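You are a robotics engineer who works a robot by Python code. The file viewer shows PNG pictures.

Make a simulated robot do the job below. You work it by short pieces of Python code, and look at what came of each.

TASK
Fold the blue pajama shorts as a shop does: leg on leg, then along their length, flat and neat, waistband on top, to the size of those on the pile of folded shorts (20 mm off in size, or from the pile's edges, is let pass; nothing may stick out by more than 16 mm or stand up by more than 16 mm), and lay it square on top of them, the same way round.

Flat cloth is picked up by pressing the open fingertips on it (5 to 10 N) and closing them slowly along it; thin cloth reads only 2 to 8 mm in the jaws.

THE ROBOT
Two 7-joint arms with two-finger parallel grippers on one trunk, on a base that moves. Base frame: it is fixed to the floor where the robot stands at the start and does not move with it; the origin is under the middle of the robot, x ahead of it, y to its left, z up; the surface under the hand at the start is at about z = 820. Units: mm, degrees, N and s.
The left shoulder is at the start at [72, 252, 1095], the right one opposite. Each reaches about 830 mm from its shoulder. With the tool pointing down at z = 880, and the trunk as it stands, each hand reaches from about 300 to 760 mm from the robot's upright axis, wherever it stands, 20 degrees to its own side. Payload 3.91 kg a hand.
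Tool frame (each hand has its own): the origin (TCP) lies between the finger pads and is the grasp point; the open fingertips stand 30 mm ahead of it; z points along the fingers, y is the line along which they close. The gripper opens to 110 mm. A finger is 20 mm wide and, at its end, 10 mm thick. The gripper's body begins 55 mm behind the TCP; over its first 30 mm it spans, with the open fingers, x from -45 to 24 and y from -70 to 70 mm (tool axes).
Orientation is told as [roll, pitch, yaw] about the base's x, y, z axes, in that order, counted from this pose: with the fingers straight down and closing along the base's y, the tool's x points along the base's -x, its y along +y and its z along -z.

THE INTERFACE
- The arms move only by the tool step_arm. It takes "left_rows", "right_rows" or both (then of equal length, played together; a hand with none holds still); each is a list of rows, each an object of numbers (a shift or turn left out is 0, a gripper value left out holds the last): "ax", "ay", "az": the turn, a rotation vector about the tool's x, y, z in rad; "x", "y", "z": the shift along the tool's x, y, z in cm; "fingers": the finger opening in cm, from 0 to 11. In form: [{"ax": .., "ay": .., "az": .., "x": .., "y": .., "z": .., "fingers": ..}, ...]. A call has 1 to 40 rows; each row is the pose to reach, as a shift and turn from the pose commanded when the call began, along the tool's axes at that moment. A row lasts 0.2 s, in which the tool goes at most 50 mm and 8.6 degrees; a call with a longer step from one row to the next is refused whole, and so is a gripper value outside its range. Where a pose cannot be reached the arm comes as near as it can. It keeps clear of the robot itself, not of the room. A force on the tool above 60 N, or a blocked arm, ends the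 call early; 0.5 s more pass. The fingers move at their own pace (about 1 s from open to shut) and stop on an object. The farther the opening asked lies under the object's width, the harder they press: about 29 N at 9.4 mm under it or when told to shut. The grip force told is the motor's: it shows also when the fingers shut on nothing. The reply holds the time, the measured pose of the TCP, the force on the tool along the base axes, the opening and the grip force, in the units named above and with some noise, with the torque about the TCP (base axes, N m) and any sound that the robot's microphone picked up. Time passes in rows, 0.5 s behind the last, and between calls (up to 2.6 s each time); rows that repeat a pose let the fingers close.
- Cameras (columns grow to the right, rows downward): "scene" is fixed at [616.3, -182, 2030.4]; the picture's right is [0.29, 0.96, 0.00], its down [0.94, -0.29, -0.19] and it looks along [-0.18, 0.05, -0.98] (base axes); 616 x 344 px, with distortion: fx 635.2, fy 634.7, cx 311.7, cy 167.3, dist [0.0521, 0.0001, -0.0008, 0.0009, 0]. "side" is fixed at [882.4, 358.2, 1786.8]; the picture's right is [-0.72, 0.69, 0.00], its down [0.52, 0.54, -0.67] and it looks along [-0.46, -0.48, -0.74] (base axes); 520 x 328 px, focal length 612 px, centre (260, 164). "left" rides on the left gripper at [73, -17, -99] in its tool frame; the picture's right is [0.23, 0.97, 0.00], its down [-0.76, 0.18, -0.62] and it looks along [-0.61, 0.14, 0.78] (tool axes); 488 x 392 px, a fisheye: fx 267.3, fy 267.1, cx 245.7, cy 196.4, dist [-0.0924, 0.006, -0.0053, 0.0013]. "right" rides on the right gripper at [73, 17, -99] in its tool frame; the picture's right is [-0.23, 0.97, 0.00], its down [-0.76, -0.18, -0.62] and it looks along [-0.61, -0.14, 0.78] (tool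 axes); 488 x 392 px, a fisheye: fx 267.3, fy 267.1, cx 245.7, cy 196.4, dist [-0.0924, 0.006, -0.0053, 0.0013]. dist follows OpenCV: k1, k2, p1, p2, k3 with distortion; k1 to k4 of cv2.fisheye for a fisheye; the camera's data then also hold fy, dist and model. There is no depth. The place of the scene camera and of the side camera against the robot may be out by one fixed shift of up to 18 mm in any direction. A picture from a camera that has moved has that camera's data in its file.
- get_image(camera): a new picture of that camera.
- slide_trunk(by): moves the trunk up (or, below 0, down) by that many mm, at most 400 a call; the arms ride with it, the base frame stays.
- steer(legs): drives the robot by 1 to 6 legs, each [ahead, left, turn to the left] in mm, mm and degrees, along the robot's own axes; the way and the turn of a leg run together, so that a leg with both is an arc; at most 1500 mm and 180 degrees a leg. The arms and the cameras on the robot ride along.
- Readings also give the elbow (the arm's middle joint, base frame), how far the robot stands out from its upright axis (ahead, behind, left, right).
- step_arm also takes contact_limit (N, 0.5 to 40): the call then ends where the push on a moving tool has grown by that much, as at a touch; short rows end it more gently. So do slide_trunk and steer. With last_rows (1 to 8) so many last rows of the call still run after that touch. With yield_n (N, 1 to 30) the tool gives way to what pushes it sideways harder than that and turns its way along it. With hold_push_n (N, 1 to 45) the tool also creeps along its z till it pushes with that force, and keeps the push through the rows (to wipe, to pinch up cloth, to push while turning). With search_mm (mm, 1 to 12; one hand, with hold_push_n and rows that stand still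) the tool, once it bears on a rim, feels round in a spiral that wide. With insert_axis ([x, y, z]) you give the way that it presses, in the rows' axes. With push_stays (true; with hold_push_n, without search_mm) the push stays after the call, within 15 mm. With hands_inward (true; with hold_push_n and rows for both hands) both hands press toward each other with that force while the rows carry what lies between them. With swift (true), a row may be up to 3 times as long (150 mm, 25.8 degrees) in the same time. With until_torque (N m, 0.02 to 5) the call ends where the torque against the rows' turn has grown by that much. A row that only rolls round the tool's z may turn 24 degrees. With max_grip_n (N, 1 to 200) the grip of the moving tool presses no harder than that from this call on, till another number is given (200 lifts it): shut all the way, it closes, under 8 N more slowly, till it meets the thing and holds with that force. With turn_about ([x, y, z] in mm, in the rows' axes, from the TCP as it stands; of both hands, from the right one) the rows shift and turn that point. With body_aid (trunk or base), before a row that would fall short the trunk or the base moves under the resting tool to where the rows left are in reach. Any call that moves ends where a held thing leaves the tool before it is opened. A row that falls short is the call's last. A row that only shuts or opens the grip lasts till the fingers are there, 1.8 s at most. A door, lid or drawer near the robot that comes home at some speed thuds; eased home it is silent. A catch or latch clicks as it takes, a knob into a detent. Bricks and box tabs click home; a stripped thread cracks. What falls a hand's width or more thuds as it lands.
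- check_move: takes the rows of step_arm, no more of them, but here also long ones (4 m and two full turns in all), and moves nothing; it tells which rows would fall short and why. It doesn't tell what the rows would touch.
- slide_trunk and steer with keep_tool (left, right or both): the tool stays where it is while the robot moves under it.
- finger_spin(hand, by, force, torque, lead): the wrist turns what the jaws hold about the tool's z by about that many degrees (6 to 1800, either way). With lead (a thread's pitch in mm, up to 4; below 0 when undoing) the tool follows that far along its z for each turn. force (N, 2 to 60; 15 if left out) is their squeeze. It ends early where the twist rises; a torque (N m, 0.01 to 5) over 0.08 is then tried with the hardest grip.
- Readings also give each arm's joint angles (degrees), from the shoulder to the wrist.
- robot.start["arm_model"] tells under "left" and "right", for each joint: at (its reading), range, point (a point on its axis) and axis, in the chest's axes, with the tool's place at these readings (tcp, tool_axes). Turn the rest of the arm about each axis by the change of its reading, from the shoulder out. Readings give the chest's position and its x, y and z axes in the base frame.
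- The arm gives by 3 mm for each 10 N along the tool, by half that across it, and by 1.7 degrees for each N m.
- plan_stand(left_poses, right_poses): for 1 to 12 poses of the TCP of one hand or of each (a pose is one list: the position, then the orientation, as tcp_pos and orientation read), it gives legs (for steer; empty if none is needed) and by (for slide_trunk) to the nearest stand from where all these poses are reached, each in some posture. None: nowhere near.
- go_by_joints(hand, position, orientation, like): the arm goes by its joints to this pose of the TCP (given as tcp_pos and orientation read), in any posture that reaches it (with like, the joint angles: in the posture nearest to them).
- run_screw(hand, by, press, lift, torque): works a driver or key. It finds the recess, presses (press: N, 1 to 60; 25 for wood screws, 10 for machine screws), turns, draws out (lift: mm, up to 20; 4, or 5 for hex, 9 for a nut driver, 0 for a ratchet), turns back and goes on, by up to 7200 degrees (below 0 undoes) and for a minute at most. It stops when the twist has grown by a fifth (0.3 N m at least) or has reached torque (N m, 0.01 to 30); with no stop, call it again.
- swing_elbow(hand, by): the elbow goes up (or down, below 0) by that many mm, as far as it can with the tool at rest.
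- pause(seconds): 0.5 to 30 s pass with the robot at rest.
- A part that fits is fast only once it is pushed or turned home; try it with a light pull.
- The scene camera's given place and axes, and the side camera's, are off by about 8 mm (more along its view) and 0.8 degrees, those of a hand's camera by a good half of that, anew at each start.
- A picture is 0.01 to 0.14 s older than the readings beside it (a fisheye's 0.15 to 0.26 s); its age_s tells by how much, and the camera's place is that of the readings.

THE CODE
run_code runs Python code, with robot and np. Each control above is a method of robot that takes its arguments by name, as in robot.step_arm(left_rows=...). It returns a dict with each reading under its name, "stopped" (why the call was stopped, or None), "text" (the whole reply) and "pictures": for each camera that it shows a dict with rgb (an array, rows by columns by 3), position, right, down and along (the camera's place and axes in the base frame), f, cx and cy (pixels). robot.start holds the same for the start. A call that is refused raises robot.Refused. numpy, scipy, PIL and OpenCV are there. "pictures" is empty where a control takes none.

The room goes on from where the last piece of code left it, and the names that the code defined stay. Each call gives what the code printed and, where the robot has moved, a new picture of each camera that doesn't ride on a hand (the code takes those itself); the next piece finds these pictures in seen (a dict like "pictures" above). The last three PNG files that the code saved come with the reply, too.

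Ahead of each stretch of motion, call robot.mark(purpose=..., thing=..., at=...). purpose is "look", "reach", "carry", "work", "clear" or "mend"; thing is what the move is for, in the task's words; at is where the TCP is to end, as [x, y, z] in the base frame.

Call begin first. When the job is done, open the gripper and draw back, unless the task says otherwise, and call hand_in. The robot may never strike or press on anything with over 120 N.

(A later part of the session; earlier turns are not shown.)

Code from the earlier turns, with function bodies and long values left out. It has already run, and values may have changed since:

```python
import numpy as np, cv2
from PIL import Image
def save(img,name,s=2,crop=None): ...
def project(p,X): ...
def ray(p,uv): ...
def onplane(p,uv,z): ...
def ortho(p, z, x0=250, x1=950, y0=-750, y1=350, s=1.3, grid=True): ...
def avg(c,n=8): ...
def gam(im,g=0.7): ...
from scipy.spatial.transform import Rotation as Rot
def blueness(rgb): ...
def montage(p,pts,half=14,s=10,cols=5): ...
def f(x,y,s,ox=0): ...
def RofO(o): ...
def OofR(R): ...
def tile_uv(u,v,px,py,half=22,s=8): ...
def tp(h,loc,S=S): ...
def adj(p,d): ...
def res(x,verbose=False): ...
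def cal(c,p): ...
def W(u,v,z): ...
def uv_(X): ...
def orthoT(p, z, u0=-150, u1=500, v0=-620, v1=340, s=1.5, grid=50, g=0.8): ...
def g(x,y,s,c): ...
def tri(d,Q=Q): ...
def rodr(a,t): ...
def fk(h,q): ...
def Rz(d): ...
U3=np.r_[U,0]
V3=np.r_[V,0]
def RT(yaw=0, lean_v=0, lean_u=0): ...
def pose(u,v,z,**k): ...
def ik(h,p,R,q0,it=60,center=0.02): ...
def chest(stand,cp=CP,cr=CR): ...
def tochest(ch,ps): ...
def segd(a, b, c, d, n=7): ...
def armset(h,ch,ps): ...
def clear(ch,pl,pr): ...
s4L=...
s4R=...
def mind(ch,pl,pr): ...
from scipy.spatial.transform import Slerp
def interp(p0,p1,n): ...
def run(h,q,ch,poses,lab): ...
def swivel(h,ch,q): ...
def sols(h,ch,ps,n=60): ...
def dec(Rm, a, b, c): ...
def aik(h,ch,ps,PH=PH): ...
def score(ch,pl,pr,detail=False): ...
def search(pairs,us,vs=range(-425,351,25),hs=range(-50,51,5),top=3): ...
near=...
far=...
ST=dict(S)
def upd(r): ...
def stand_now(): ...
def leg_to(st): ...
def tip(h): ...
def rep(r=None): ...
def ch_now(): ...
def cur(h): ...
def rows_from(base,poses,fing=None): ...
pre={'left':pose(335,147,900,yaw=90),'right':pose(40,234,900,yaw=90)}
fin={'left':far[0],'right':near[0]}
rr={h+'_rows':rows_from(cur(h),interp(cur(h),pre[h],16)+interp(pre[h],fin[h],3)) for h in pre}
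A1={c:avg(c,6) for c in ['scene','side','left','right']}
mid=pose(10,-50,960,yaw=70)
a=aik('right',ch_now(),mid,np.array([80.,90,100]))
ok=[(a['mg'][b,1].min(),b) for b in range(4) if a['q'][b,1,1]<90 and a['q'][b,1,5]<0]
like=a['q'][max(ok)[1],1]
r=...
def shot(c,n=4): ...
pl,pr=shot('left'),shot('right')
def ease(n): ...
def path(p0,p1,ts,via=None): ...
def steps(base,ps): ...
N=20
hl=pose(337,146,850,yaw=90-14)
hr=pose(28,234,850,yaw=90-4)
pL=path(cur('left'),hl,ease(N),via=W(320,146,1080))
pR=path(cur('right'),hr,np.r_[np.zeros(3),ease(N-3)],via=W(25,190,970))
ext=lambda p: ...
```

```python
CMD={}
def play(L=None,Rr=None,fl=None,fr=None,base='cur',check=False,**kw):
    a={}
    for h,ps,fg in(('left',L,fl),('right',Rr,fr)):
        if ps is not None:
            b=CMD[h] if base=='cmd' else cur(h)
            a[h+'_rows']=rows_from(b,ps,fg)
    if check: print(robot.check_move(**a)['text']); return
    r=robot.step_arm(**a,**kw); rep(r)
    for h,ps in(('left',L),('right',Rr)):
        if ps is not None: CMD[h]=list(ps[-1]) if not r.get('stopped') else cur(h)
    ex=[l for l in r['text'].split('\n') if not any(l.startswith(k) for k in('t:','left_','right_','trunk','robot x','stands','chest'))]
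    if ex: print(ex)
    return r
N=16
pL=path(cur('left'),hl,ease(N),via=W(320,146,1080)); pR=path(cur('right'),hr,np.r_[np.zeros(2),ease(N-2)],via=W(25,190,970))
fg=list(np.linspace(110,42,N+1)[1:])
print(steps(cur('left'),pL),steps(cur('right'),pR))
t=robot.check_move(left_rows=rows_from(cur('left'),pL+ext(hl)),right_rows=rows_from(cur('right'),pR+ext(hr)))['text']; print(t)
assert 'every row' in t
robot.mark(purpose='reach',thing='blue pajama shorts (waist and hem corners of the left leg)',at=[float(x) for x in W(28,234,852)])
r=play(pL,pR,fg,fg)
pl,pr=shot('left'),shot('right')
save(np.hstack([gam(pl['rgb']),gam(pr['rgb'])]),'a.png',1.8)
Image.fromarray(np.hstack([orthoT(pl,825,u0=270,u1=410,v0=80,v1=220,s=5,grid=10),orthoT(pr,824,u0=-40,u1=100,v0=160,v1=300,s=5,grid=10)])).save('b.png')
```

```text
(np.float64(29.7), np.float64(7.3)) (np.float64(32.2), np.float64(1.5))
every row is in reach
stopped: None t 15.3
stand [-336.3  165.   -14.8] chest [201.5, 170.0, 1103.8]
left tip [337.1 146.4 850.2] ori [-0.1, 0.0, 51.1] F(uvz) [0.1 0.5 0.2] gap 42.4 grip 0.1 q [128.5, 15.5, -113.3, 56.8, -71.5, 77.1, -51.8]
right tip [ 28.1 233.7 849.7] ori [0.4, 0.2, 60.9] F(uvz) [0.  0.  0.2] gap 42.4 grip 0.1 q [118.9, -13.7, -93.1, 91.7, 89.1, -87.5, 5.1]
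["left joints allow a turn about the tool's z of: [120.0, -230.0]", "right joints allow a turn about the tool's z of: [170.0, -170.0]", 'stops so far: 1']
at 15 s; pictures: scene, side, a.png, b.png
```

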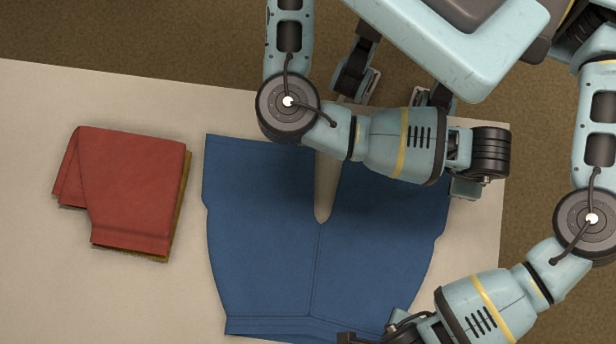

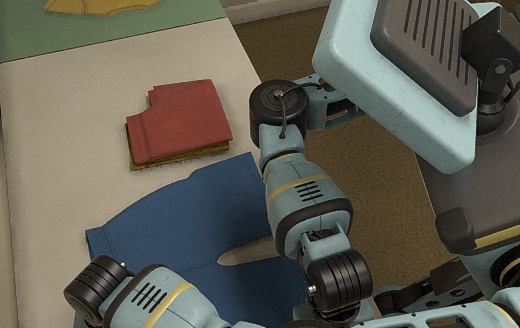

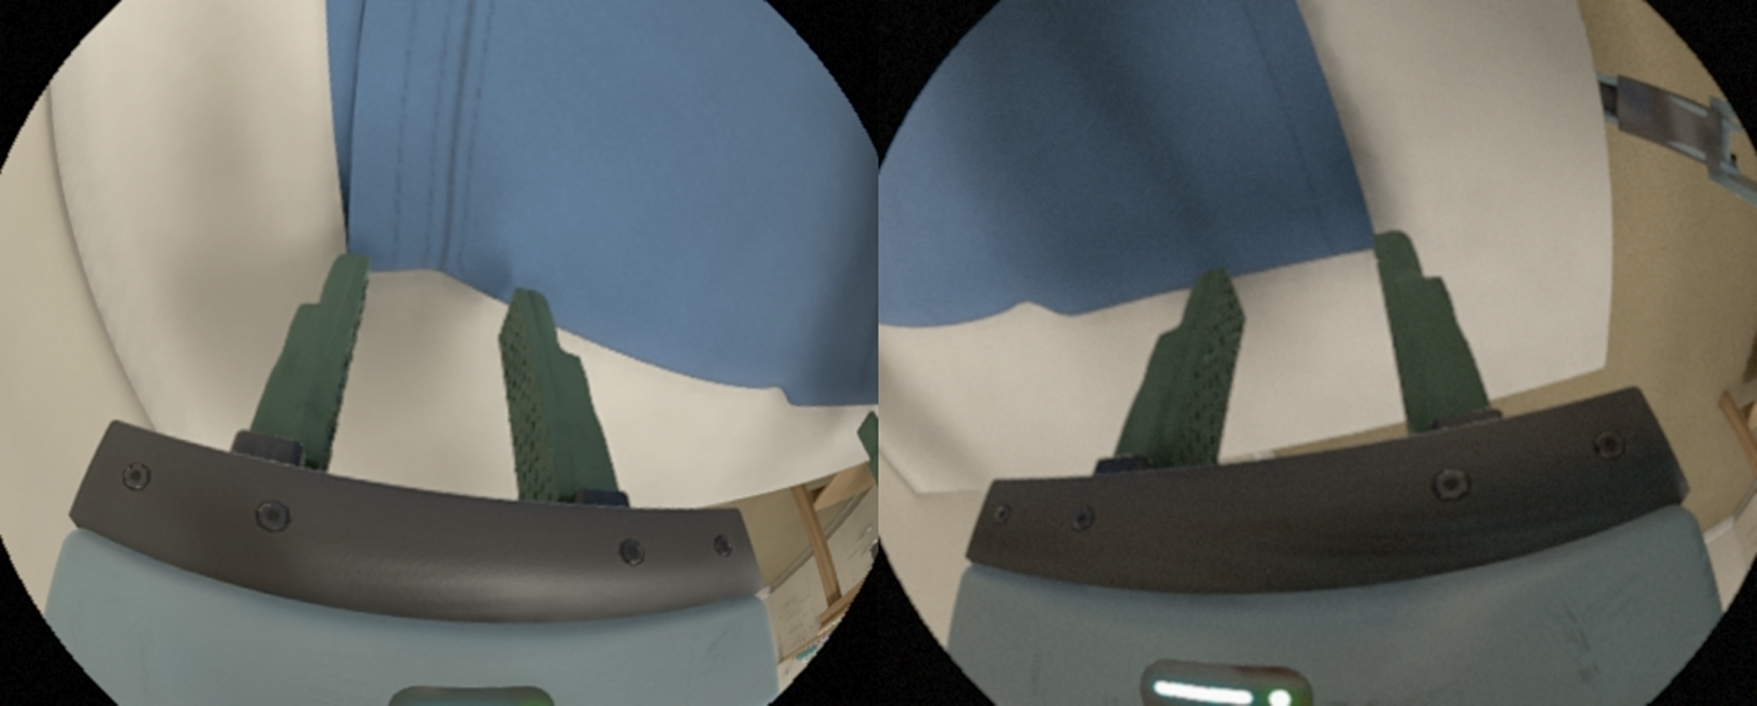

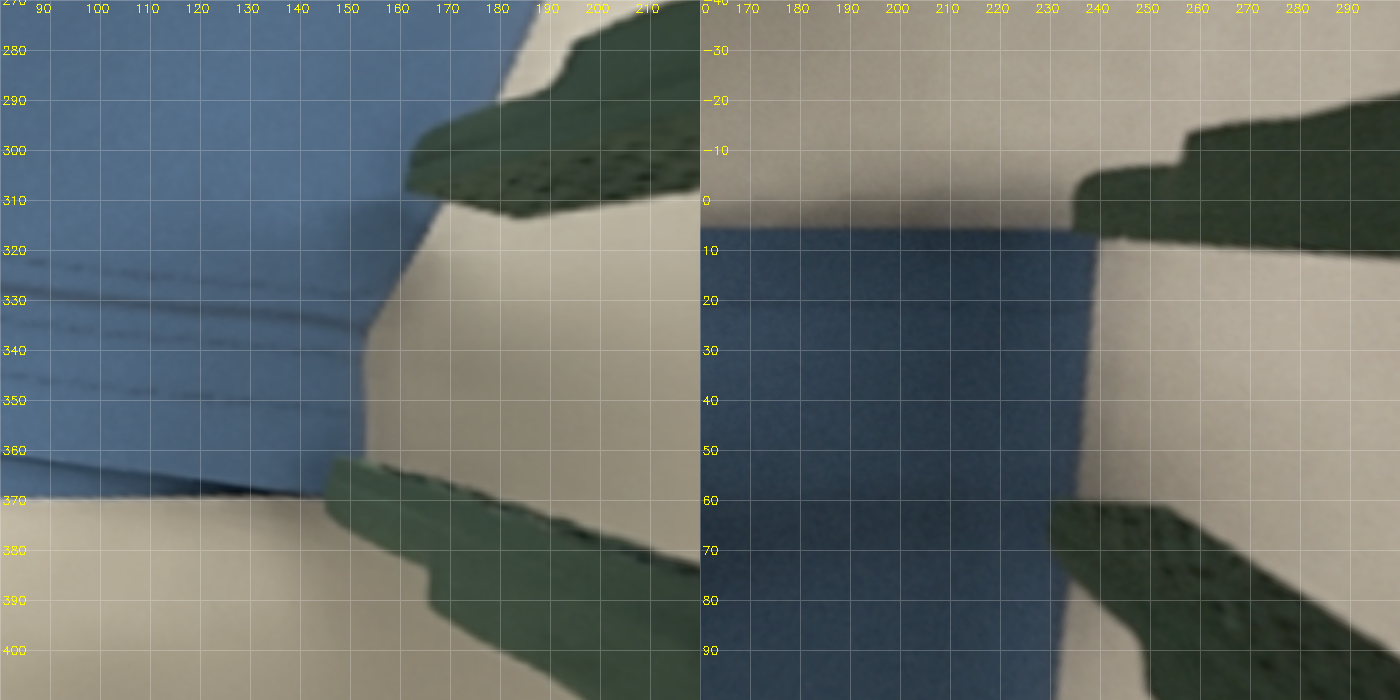

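```python
gl=pose(338,149,833,yaw=76); gr=pose(34.5,232,831,yaw=86)
r=play(path(cur('left'),gl,ease(3)),path(cur('right'),gr,ease(3)),base='cmd')
def pinch_rows(g0,sign,nstill=8,nclose=10,nhold=3,gend=4):
    rows=[dict(fingers=g0/10) for _ in range(nstill)]
    for g in np.linspace(g0,0,nclose+1)[1:]:
        rows.append(dict(y=float(sign*(g0-max(g,gend))/20),fingers=float(g/10)))
    return rows+[dict(rows[-1]) for _ in range(nhold)]
# tool y points to -u for both hands: left moves +y (toward the robot), right moves -y
r=robot.step_arm(left_rows=pinch_rows(42,+1),right_rows=pinch_rows(42,-1),hold_push_n=7); rep(r); print(r['text'][-500:])
pl,pr=shot('left'),shot('right')
save(np.hstack([gam(pl['rgb']),gam(pr['rgb'])]),'a.png',1.8)
save(np.hstack([gam(pl['rgb'])[90:260,150:340],gam(pr['rgb'])[90:260,150:340]]),'b.png',4.5)
```

```text
stopped: None t 16.3
stand [-336.3  165.   -14.8] chest [201.6, 170.0, 1104.1]
left tip [337.9 149.1 833.1] ori [-0.1, 0.0, 51.1] F(uvz) [0.  0.  0.2] gap 42.4 grip 0.0 q [126.8, 15.6, -113.6, 56.6, -72.2, 75.7, -52.1]
right tip [ 34.6 231.8 830.9] ori [0.3, 0.2, 60.9] F(uvz) [-0.   0.1  0.1] gap 42.4 grip 0.0 q [118.0, -13.7, -95.5, 90.4, 88.1, -85.2, 3.9]
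["left joints allow a turn about the tool's z of: [120.0, -230.0]", "right joints allow a turn about the tool's z of: [170.0, -170.0]", 'stops so far: 1']
stopped: None t 25.4
stand [-336.3  165.   -14.8] chest [200.7, 170.3, 1104.1]
left tip [320.3 153.1 822.8] ori [-0.2, 0.1, 51.4] F(uvz) [ 1.8 -1.3  7.1] gap 4.8 grip 9.5 q [127.1, 18.4, -114.2, 63.7, -73.8, 73.4, -47.6]
right tip [ 51.6 230.9 825. ] ori [0.5, 0.0, 61.2] F(uvz) [-2.1  0.2  7. ] gap 8.9 grip 14.1 q [117.0, -13.8, -95.7, 86.6, 87.7, -84.9, 0.0]
t angles: [117.0, -13.8, -95.7, 86.6, 87.7, -84.9, 0.0]
right_elbow: [367.0, -152.2, 1072.8]
left joints allow a turn about the tool's z of: [120.0, -230.0]
right joints allow a turn about the tool's z of: [170.0, -170.0]
trunk travel left (down, up): [-359.0, 155.0]
robot x, y, heading: [158.3, 205.5, -39.6]
stands out: [690.0, 300.0, 410.0, 320.0]
chest position: [200.7, 170.3, 1104.1]
chest axes: [[0.6678, -0.5494, -0.5022], [0.6355, 0.7721, 0.0003], [0.3876, -0.3193, 0.8647]]
stops so far: 1
at 25 s; pictures: scene, side, a.png, b.png
```

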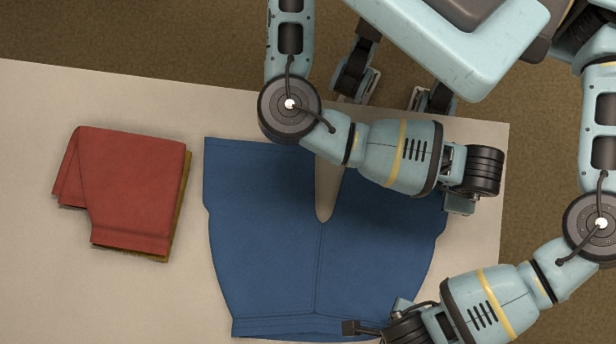

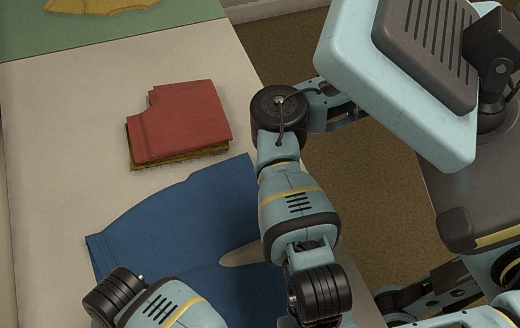

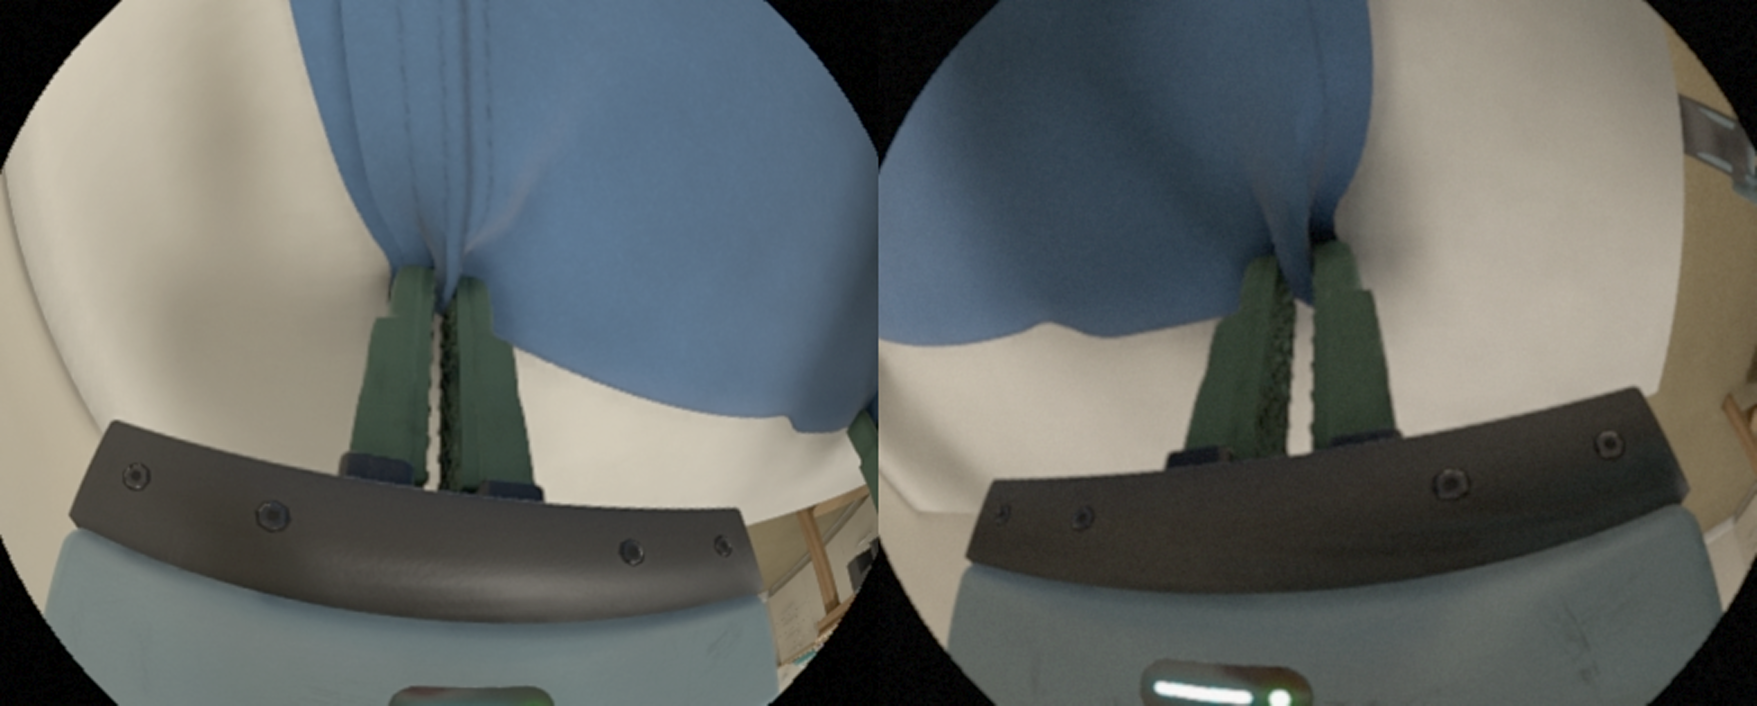

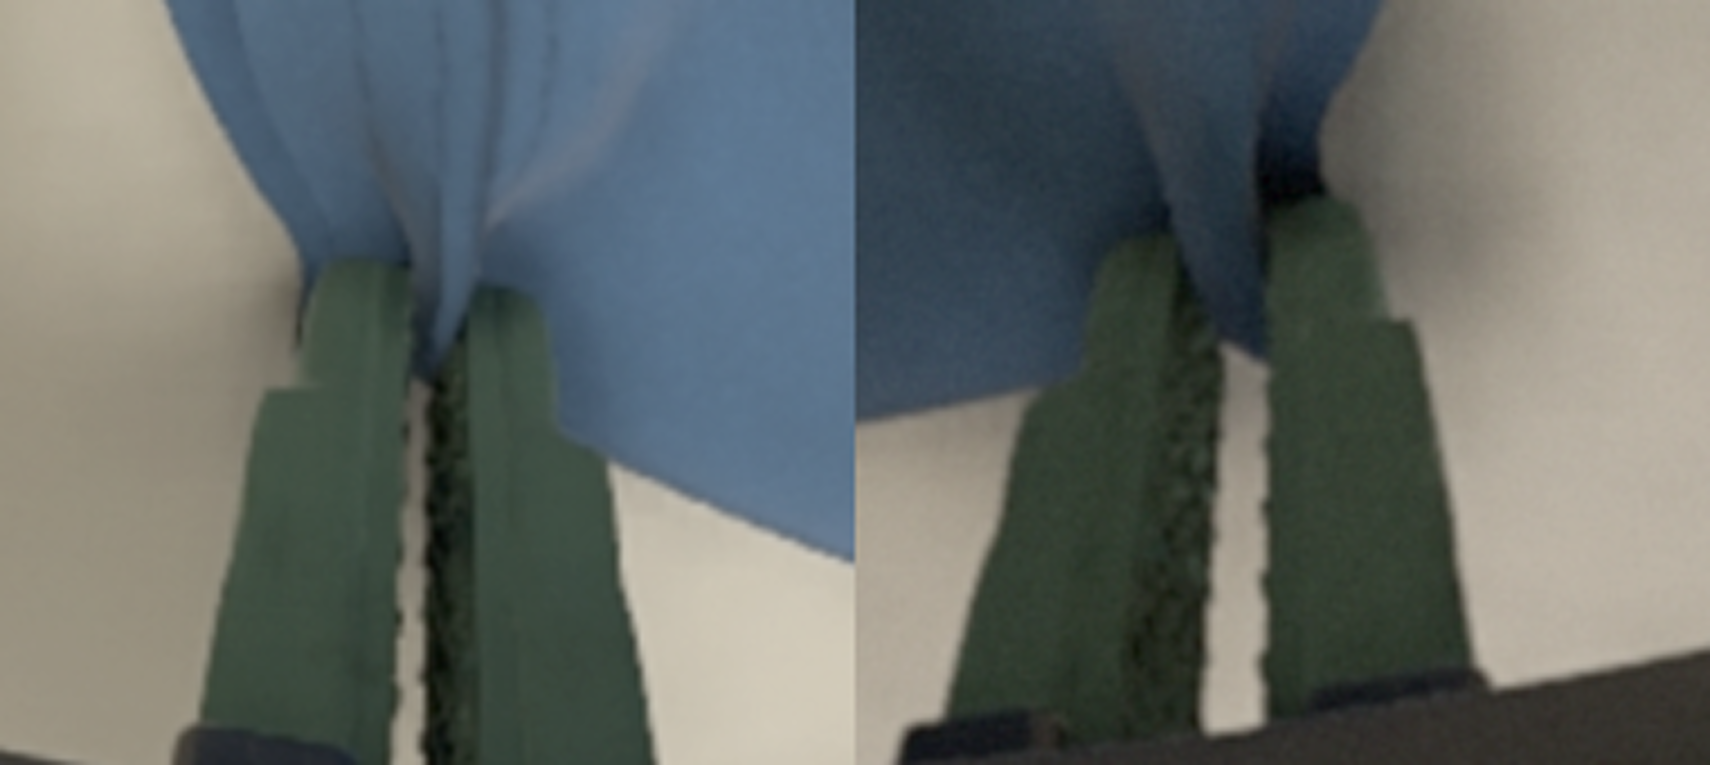

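```python
ps,pd=shot('scene'),shot('side')
Image.fromarray(np.hstack([orthoT(ps,824,u0=-40,u1=420,v0=-280,v1=160,s=2,grid=20),orthoT(pd,824,u0=-40,u1=420,v0=-280,v1=160,s=2,grid=20)])).save('a.png')
Image.fromarray(np.hstack([orthoT(pl,824,u0=-40,u1=420,v0=-20,v1=300,s=2,grid=20),orthoT(pr,824,u0=-40,u1=420,v0=-20,v1=300,s=2,grid=20)])).save('b.png')
```

```text
at 25 s; pictures: a.png, b.png
```

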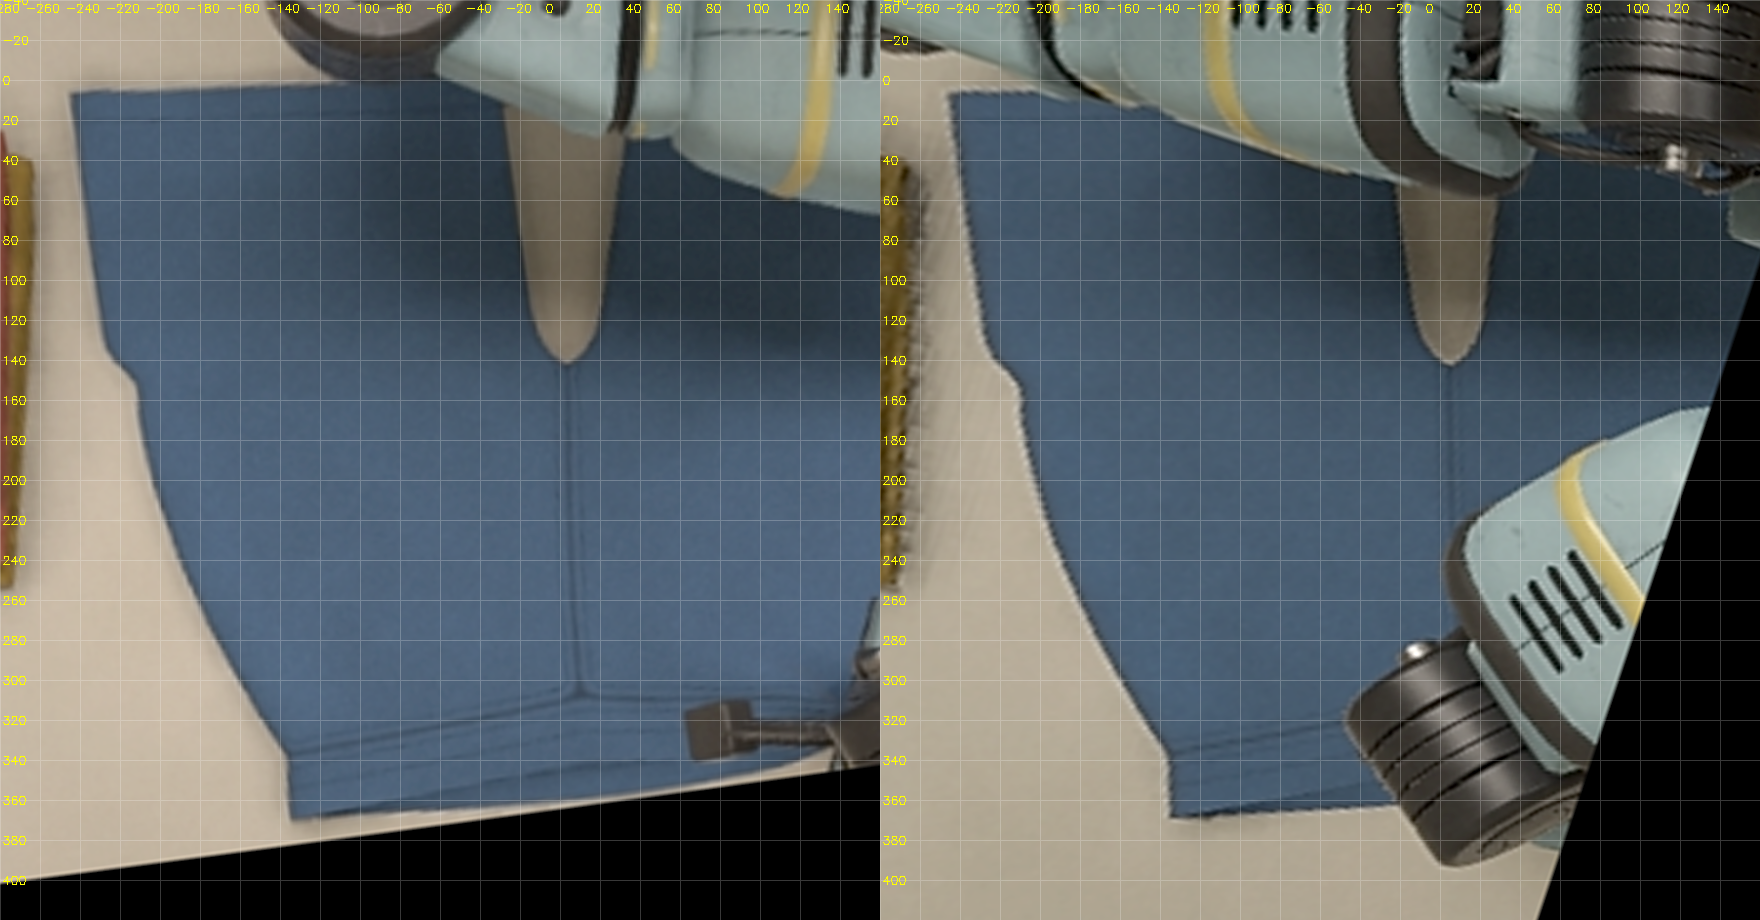

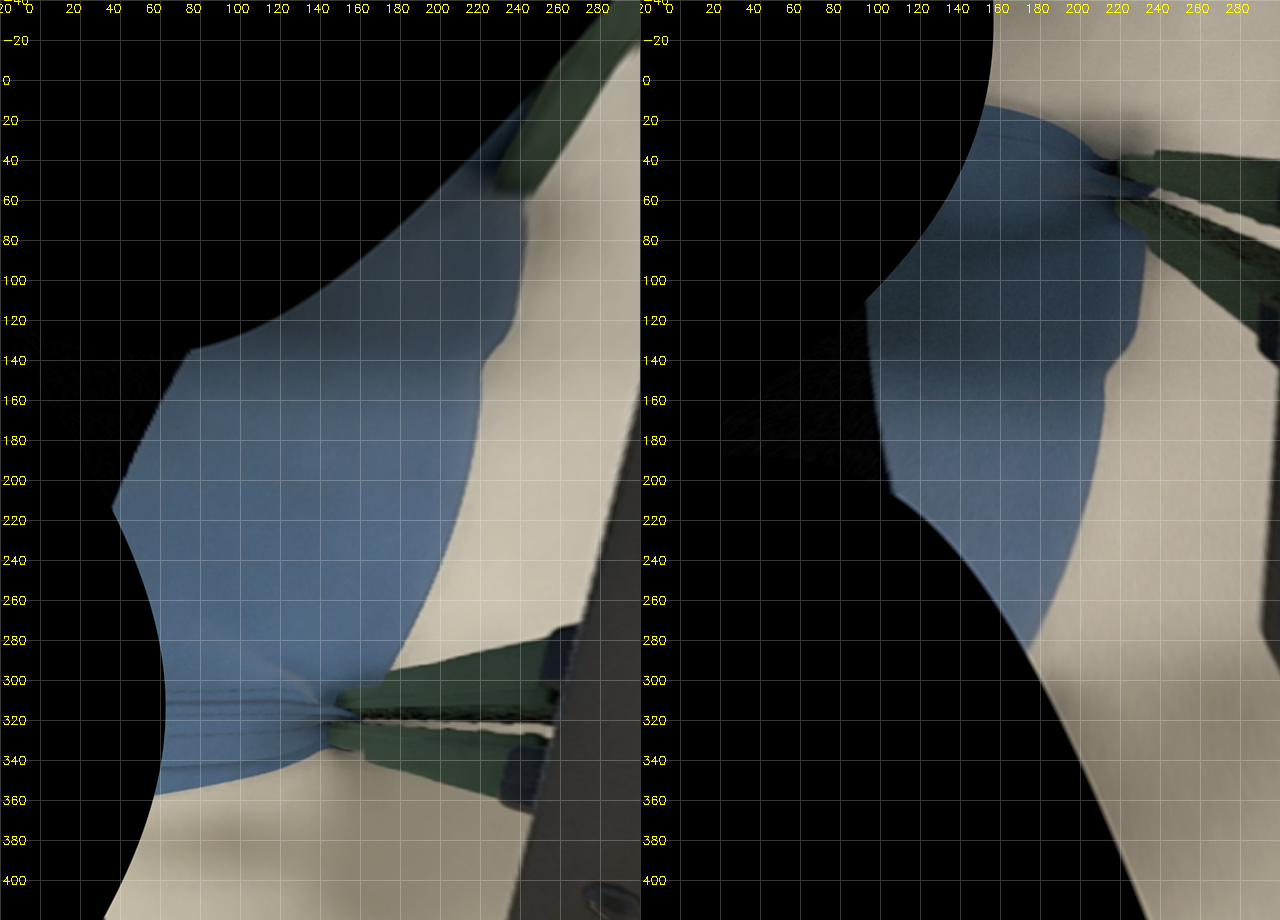

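```python
def arc(phi,a0,a1,b,n=1.4):
    # a0,a1: (u,v,z) ends; b: apex (u,v,z); phi 0..pi
    c,s=np.cos(phi),abs(np.sin(phi)); e=a0 if c>=0 else a1; k=abs(c)**(2/n); m=s**(2/n)
    return b[0]+(e[0]-b[0])*k, b[1]+(e[1]-b[1])*k, e[2]+(b[2]-e[2])*m
nA,nB,nE=(51.6,231,825),(54,0,1036),(57,-215,834)
fA,fB,fE=(320.3,153,823),(321,10,951),(321,-120,834)
def foldposes(phi):
    t=phi/np.pi; I=lambda *y:float(np.interp(t,[0,.5,1],y))
    return (pose(*arc(phi,fA,fE,fB),yaw=I(76,92,108),lean_v=I(0,0,-25),lean_u=I(0,-16,-10)),
            pose(*arc(phi,nA,nE,nB),yaw=I(86,92,98),lean_v=I(0,-10,-30)))
for st in (stand_now(),(-342,-40,-15),(-342,-70,-15),(-342,-100,-15)):
    print(np.round(st),[round(score(chest(st),*foldposes(p))) for p in np.linspace(0,np.pi,9)],[round(score(chest(st),a,b)) for a,b in zip(s4L,s4R)])
ph=ease(15)*np.pi/2
pL,pR=map(list,zip(*[foldposes(p) for p in ph]))
print(steps(cur('left'),pL),steps(cur('right'),pR))
print([round(np.linalg.norm(np.array(a[:3])+30*RofO(a[3:])[:,2]-np.array(b[:3])-30*RofO(b[3:])[:,2])) for a,b in zip(pL,pR)])
play(pL,pR,check=True)
```

```text
[-336.  165.  -15.] [37, 61, 75, 83, 81, -999, -999, -999, -999] [59, 59, -999, -999, -999]
[-342  -40  -15] [-999, -117, -36, 33, 79, 92, 109, 94, 15] [59, 59, -999, 47, 18]
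[-342  -70  -15] [-999, -999, -63, 12, 59, 91, 110, 112, 80] [59, 59, 30, 59, 17]
[-342 -100  -15] [-999, -999, -98, -11, 38, 88, 110, 116, 97] [59, 59, 59, 59, 6]
(np.float64(22.6), np.float64(2.0)) (np.float64(37.3), np.float64(1.0))
[280, 280, 279, 278, 278, 277, 277, 277, 277, 278, 279, 280, 280, 280, 280]
every row is in reach
at 25 s; pictures: scene, side
```

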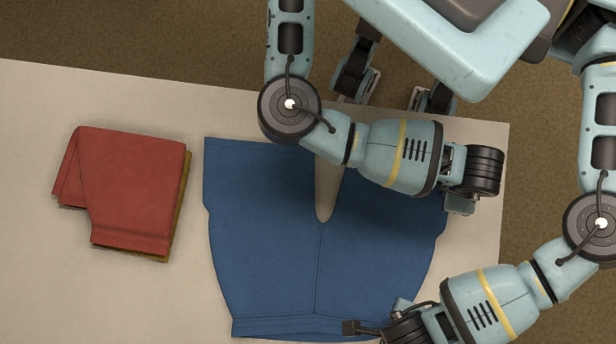

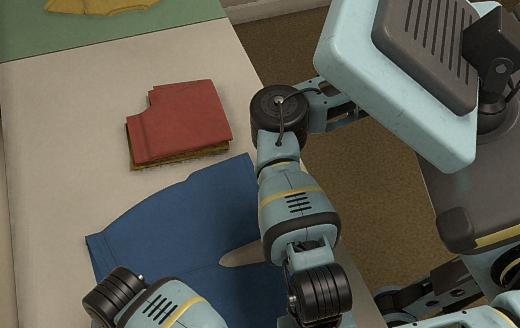

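```python
robot.mark(purpose='work',thing='blue pajama shorts (fold leg on leg)',at=[float(x) for x in foldposes(np.pi)[1][:3]])
r=play(pL,pR)
pl,pr,ps,pd=shot('left'),shot('right'),shot('scene'),shot('side')
save(np.hstack([gam(pl['rgb']),gam(pr['rgb'])]),'a.png',1.8)
save(gam(pd['rgb']),'b.png',2.5); save(gam(ps['rgb']),'c.png',2.2)
```

```text
stopped: None t 28.8
stand [-336.3  165.   -14.8] chest [201.3, 170.2, 1105.7]
left tip [320.5  10.  946.4] ori [-15.7, 0.4, 66.8] F(uvz) [-0.   0.3 -0.3] gap 4.4 grip 8.3 q [136.5, -1.7, -111.8, 51.7, -77.7, 76.9, -22.5]
right tip [ 5.4600e+01 -1.0000e-01  1.0322e+03] ori [-0.5, -9.7, 67.4] F(uvz) [0.2 0.3 0. ] gap 8.7 grip 13.0 q [127.8, 28.0, -71.5, 109.8, 107.7, -98.9, -20.8]
["left joints allow a turn about the tool's z of: [150.0, -200.0]", "right joints allow a turn about the tool's z of: [210.0, -150.0]", 'stops so far: 1']
at 29 s; pictures: scene, side, a.png, b.png, c.png
```

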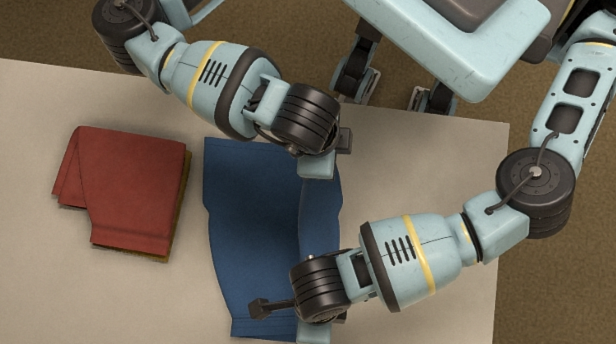

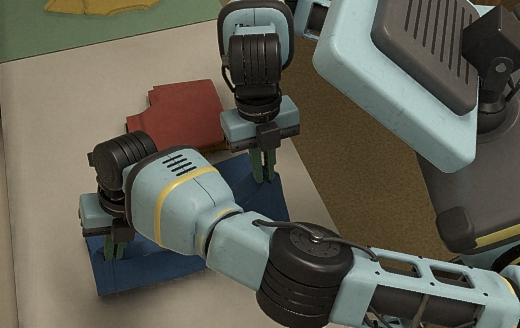

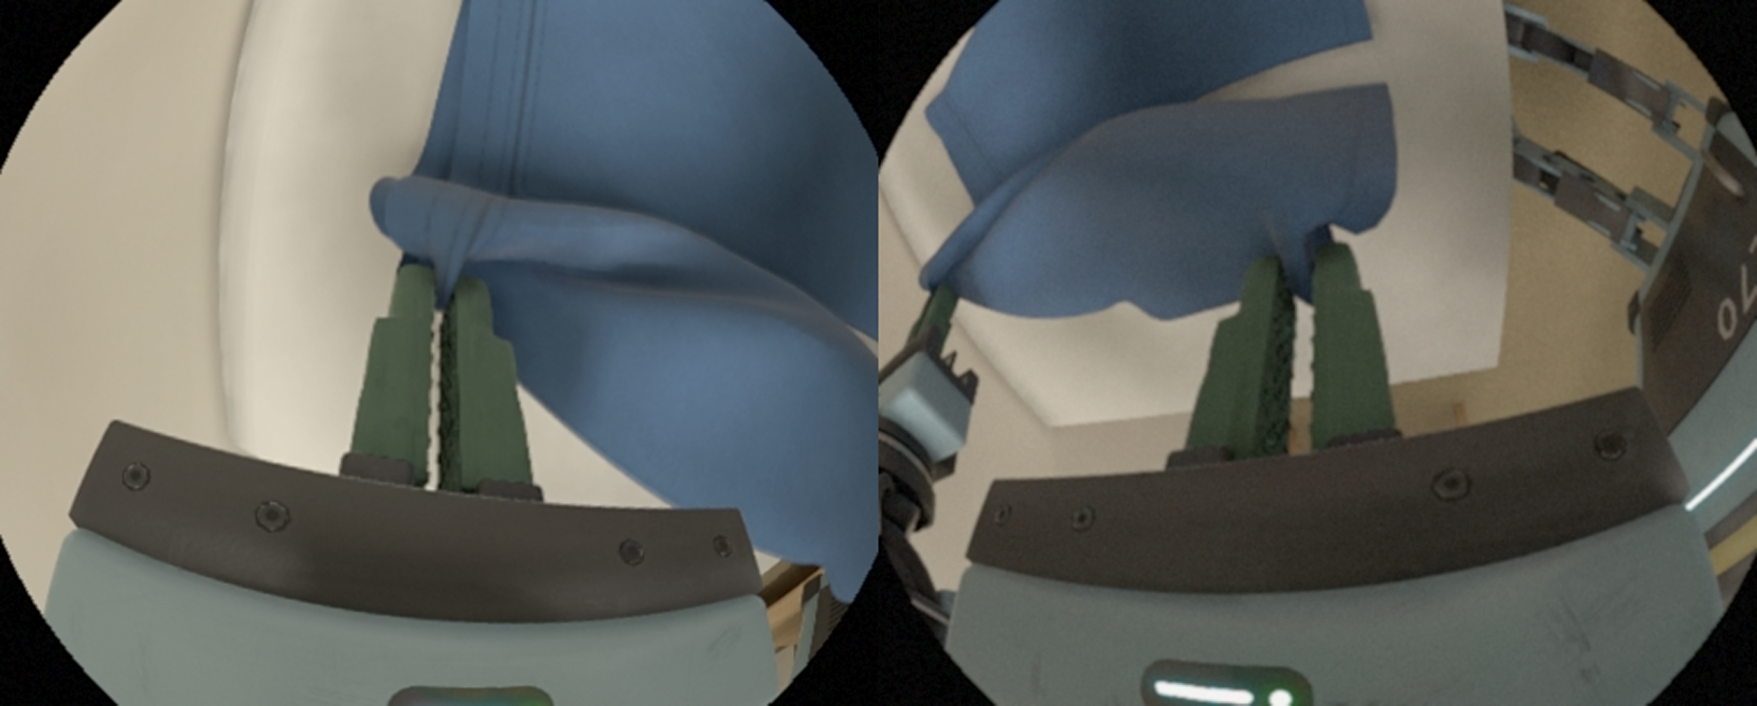

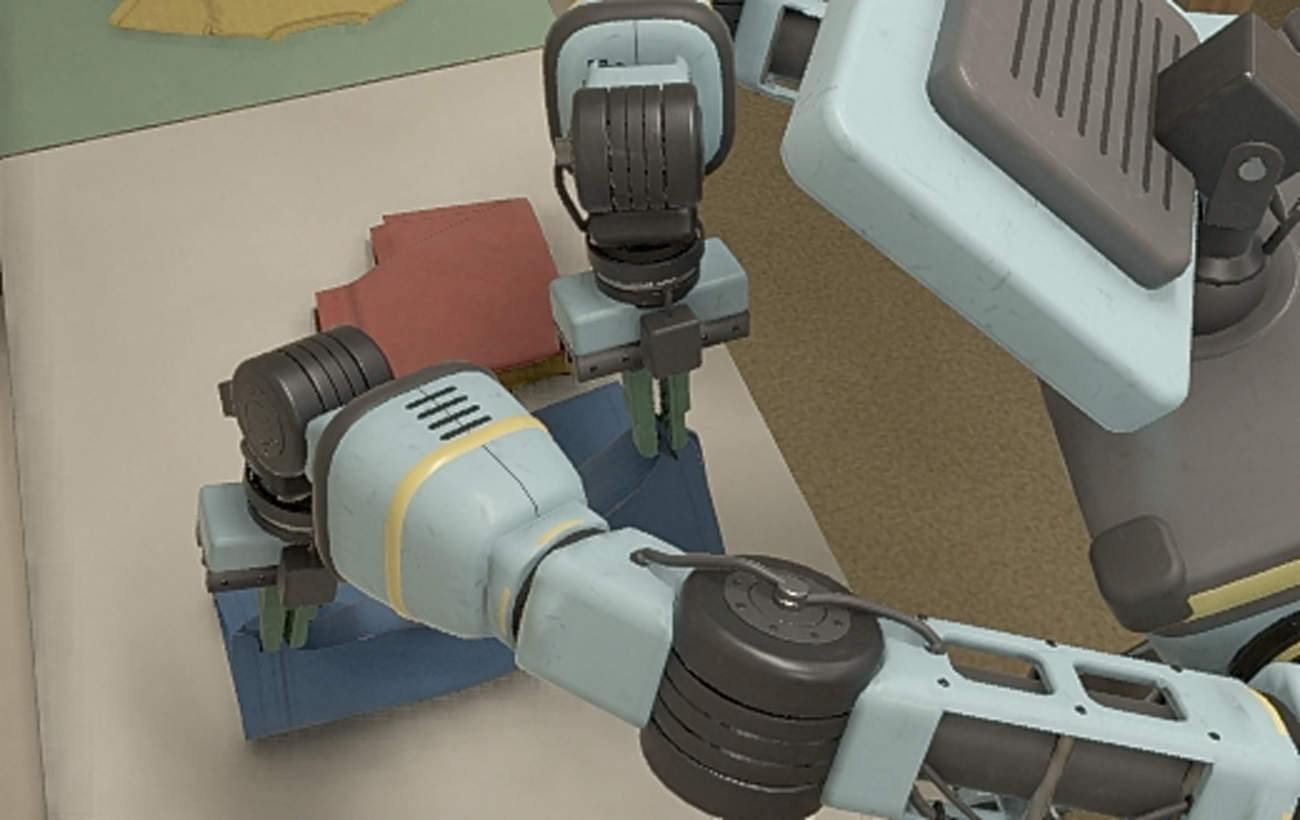

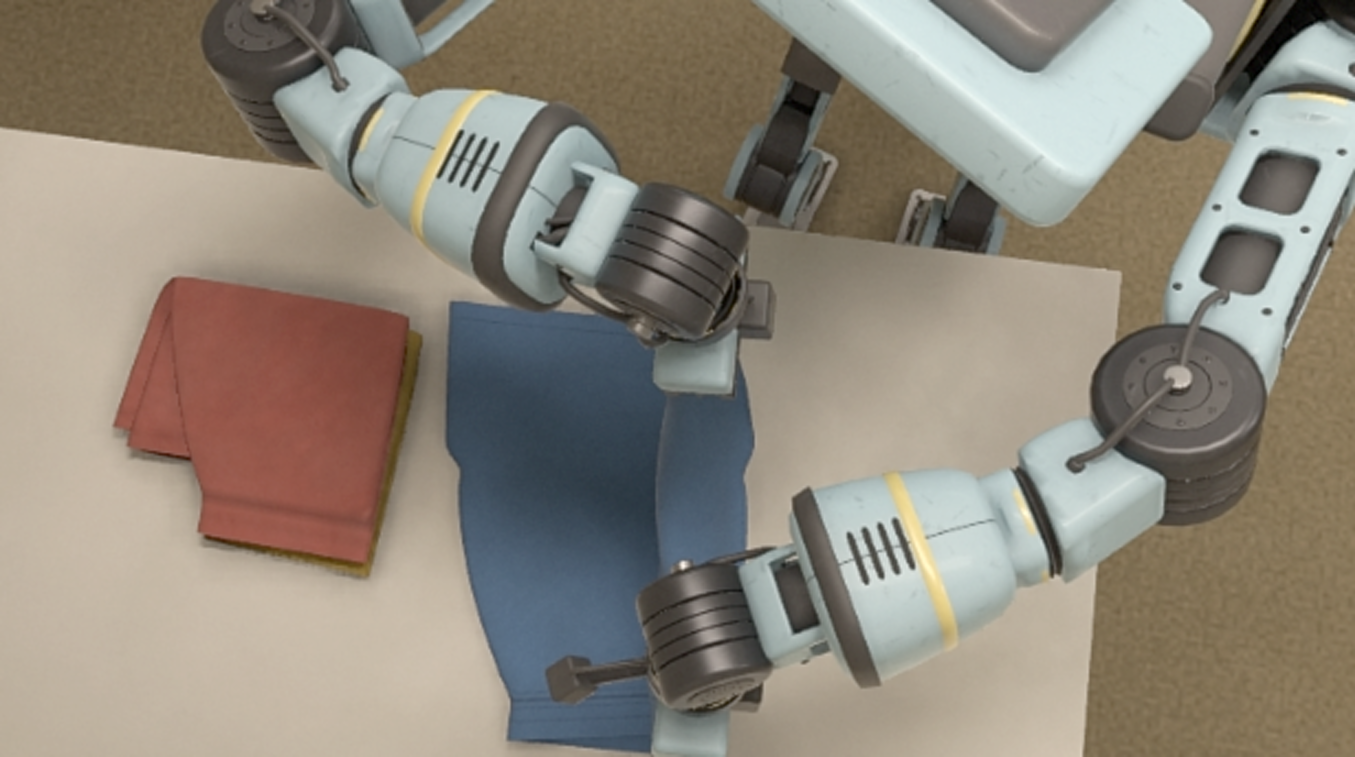

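```python
S2=(-351,-90,stand_now()[2])
print([round(score(chest(S2),*foldposes(p))) for p in np.linspace(np.pi/2,np.pi,5)])
lg=leg_to(S2); lg[2]=0.0; print(lg)
r=robot.steer(legs=[lg],keep_tool='both'); rep(r); print(r['text'][-300:])
pl,pr,ps,pd=shot('left'),shot('right'),shot('scene'),shot('side')
save(np.hstack([gam(pl['rgb']),gam(pr['rgb'])]),'a.png',1.8)
save(gam(pd['rgb']),'b.png',2.5)
Image.fromarray(orthoT(ps,824,u0=-40,u1=420,v0=-280,v1=160,s=2,grid=20)).save('c.png')
```

```text
[44, 88, 107, 115, 89]
[51.111735839991454, -250.26129770619193, 0.0]
stopped: None t 34.5
stand [-346.8  -49.9  -14.8] chest [99.6, -23.0, 1105.3]
left tip [321.2  11.  946.4] ori [-15.5, 0.5, 66.7] F(uvz) [-0.1 -0.2 -0.4] gap 4.4 grip 7.7 q [145.8, 33.8, -118.6, 87.1, -81.9, 71.1, -24.3]
right tip [5.5800e+01 3.0000e-01 1.0328e+03] ori [-0.7, -10.2, 67.3] F(uvz) [-0.  -0.1 -0.2] gap 8.7 grip 12.9 q [133.1, -6.9, -76.2, 86.7, 103.6, -92.4, -10.1]
8, 1176.1]
trunk travel left (down, up): [-360.0, 155.0]
robot x, y, heading: [58.8, 14.7, -39.6]
stands out: [660.0, 300.0, 490.0, 310.0]
chest position: [99.6, -23.0, 1105.3]
chest axes: [[0.6671, -0.5508, -0.5016], [0.6367, 0.7711, 0.0], [0.3867, -0.3194, 0.8651]]
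stops so far: 1
cut short: leg 1
at 35 s; pictures: scene, side, a.png, b.png, c.png
```

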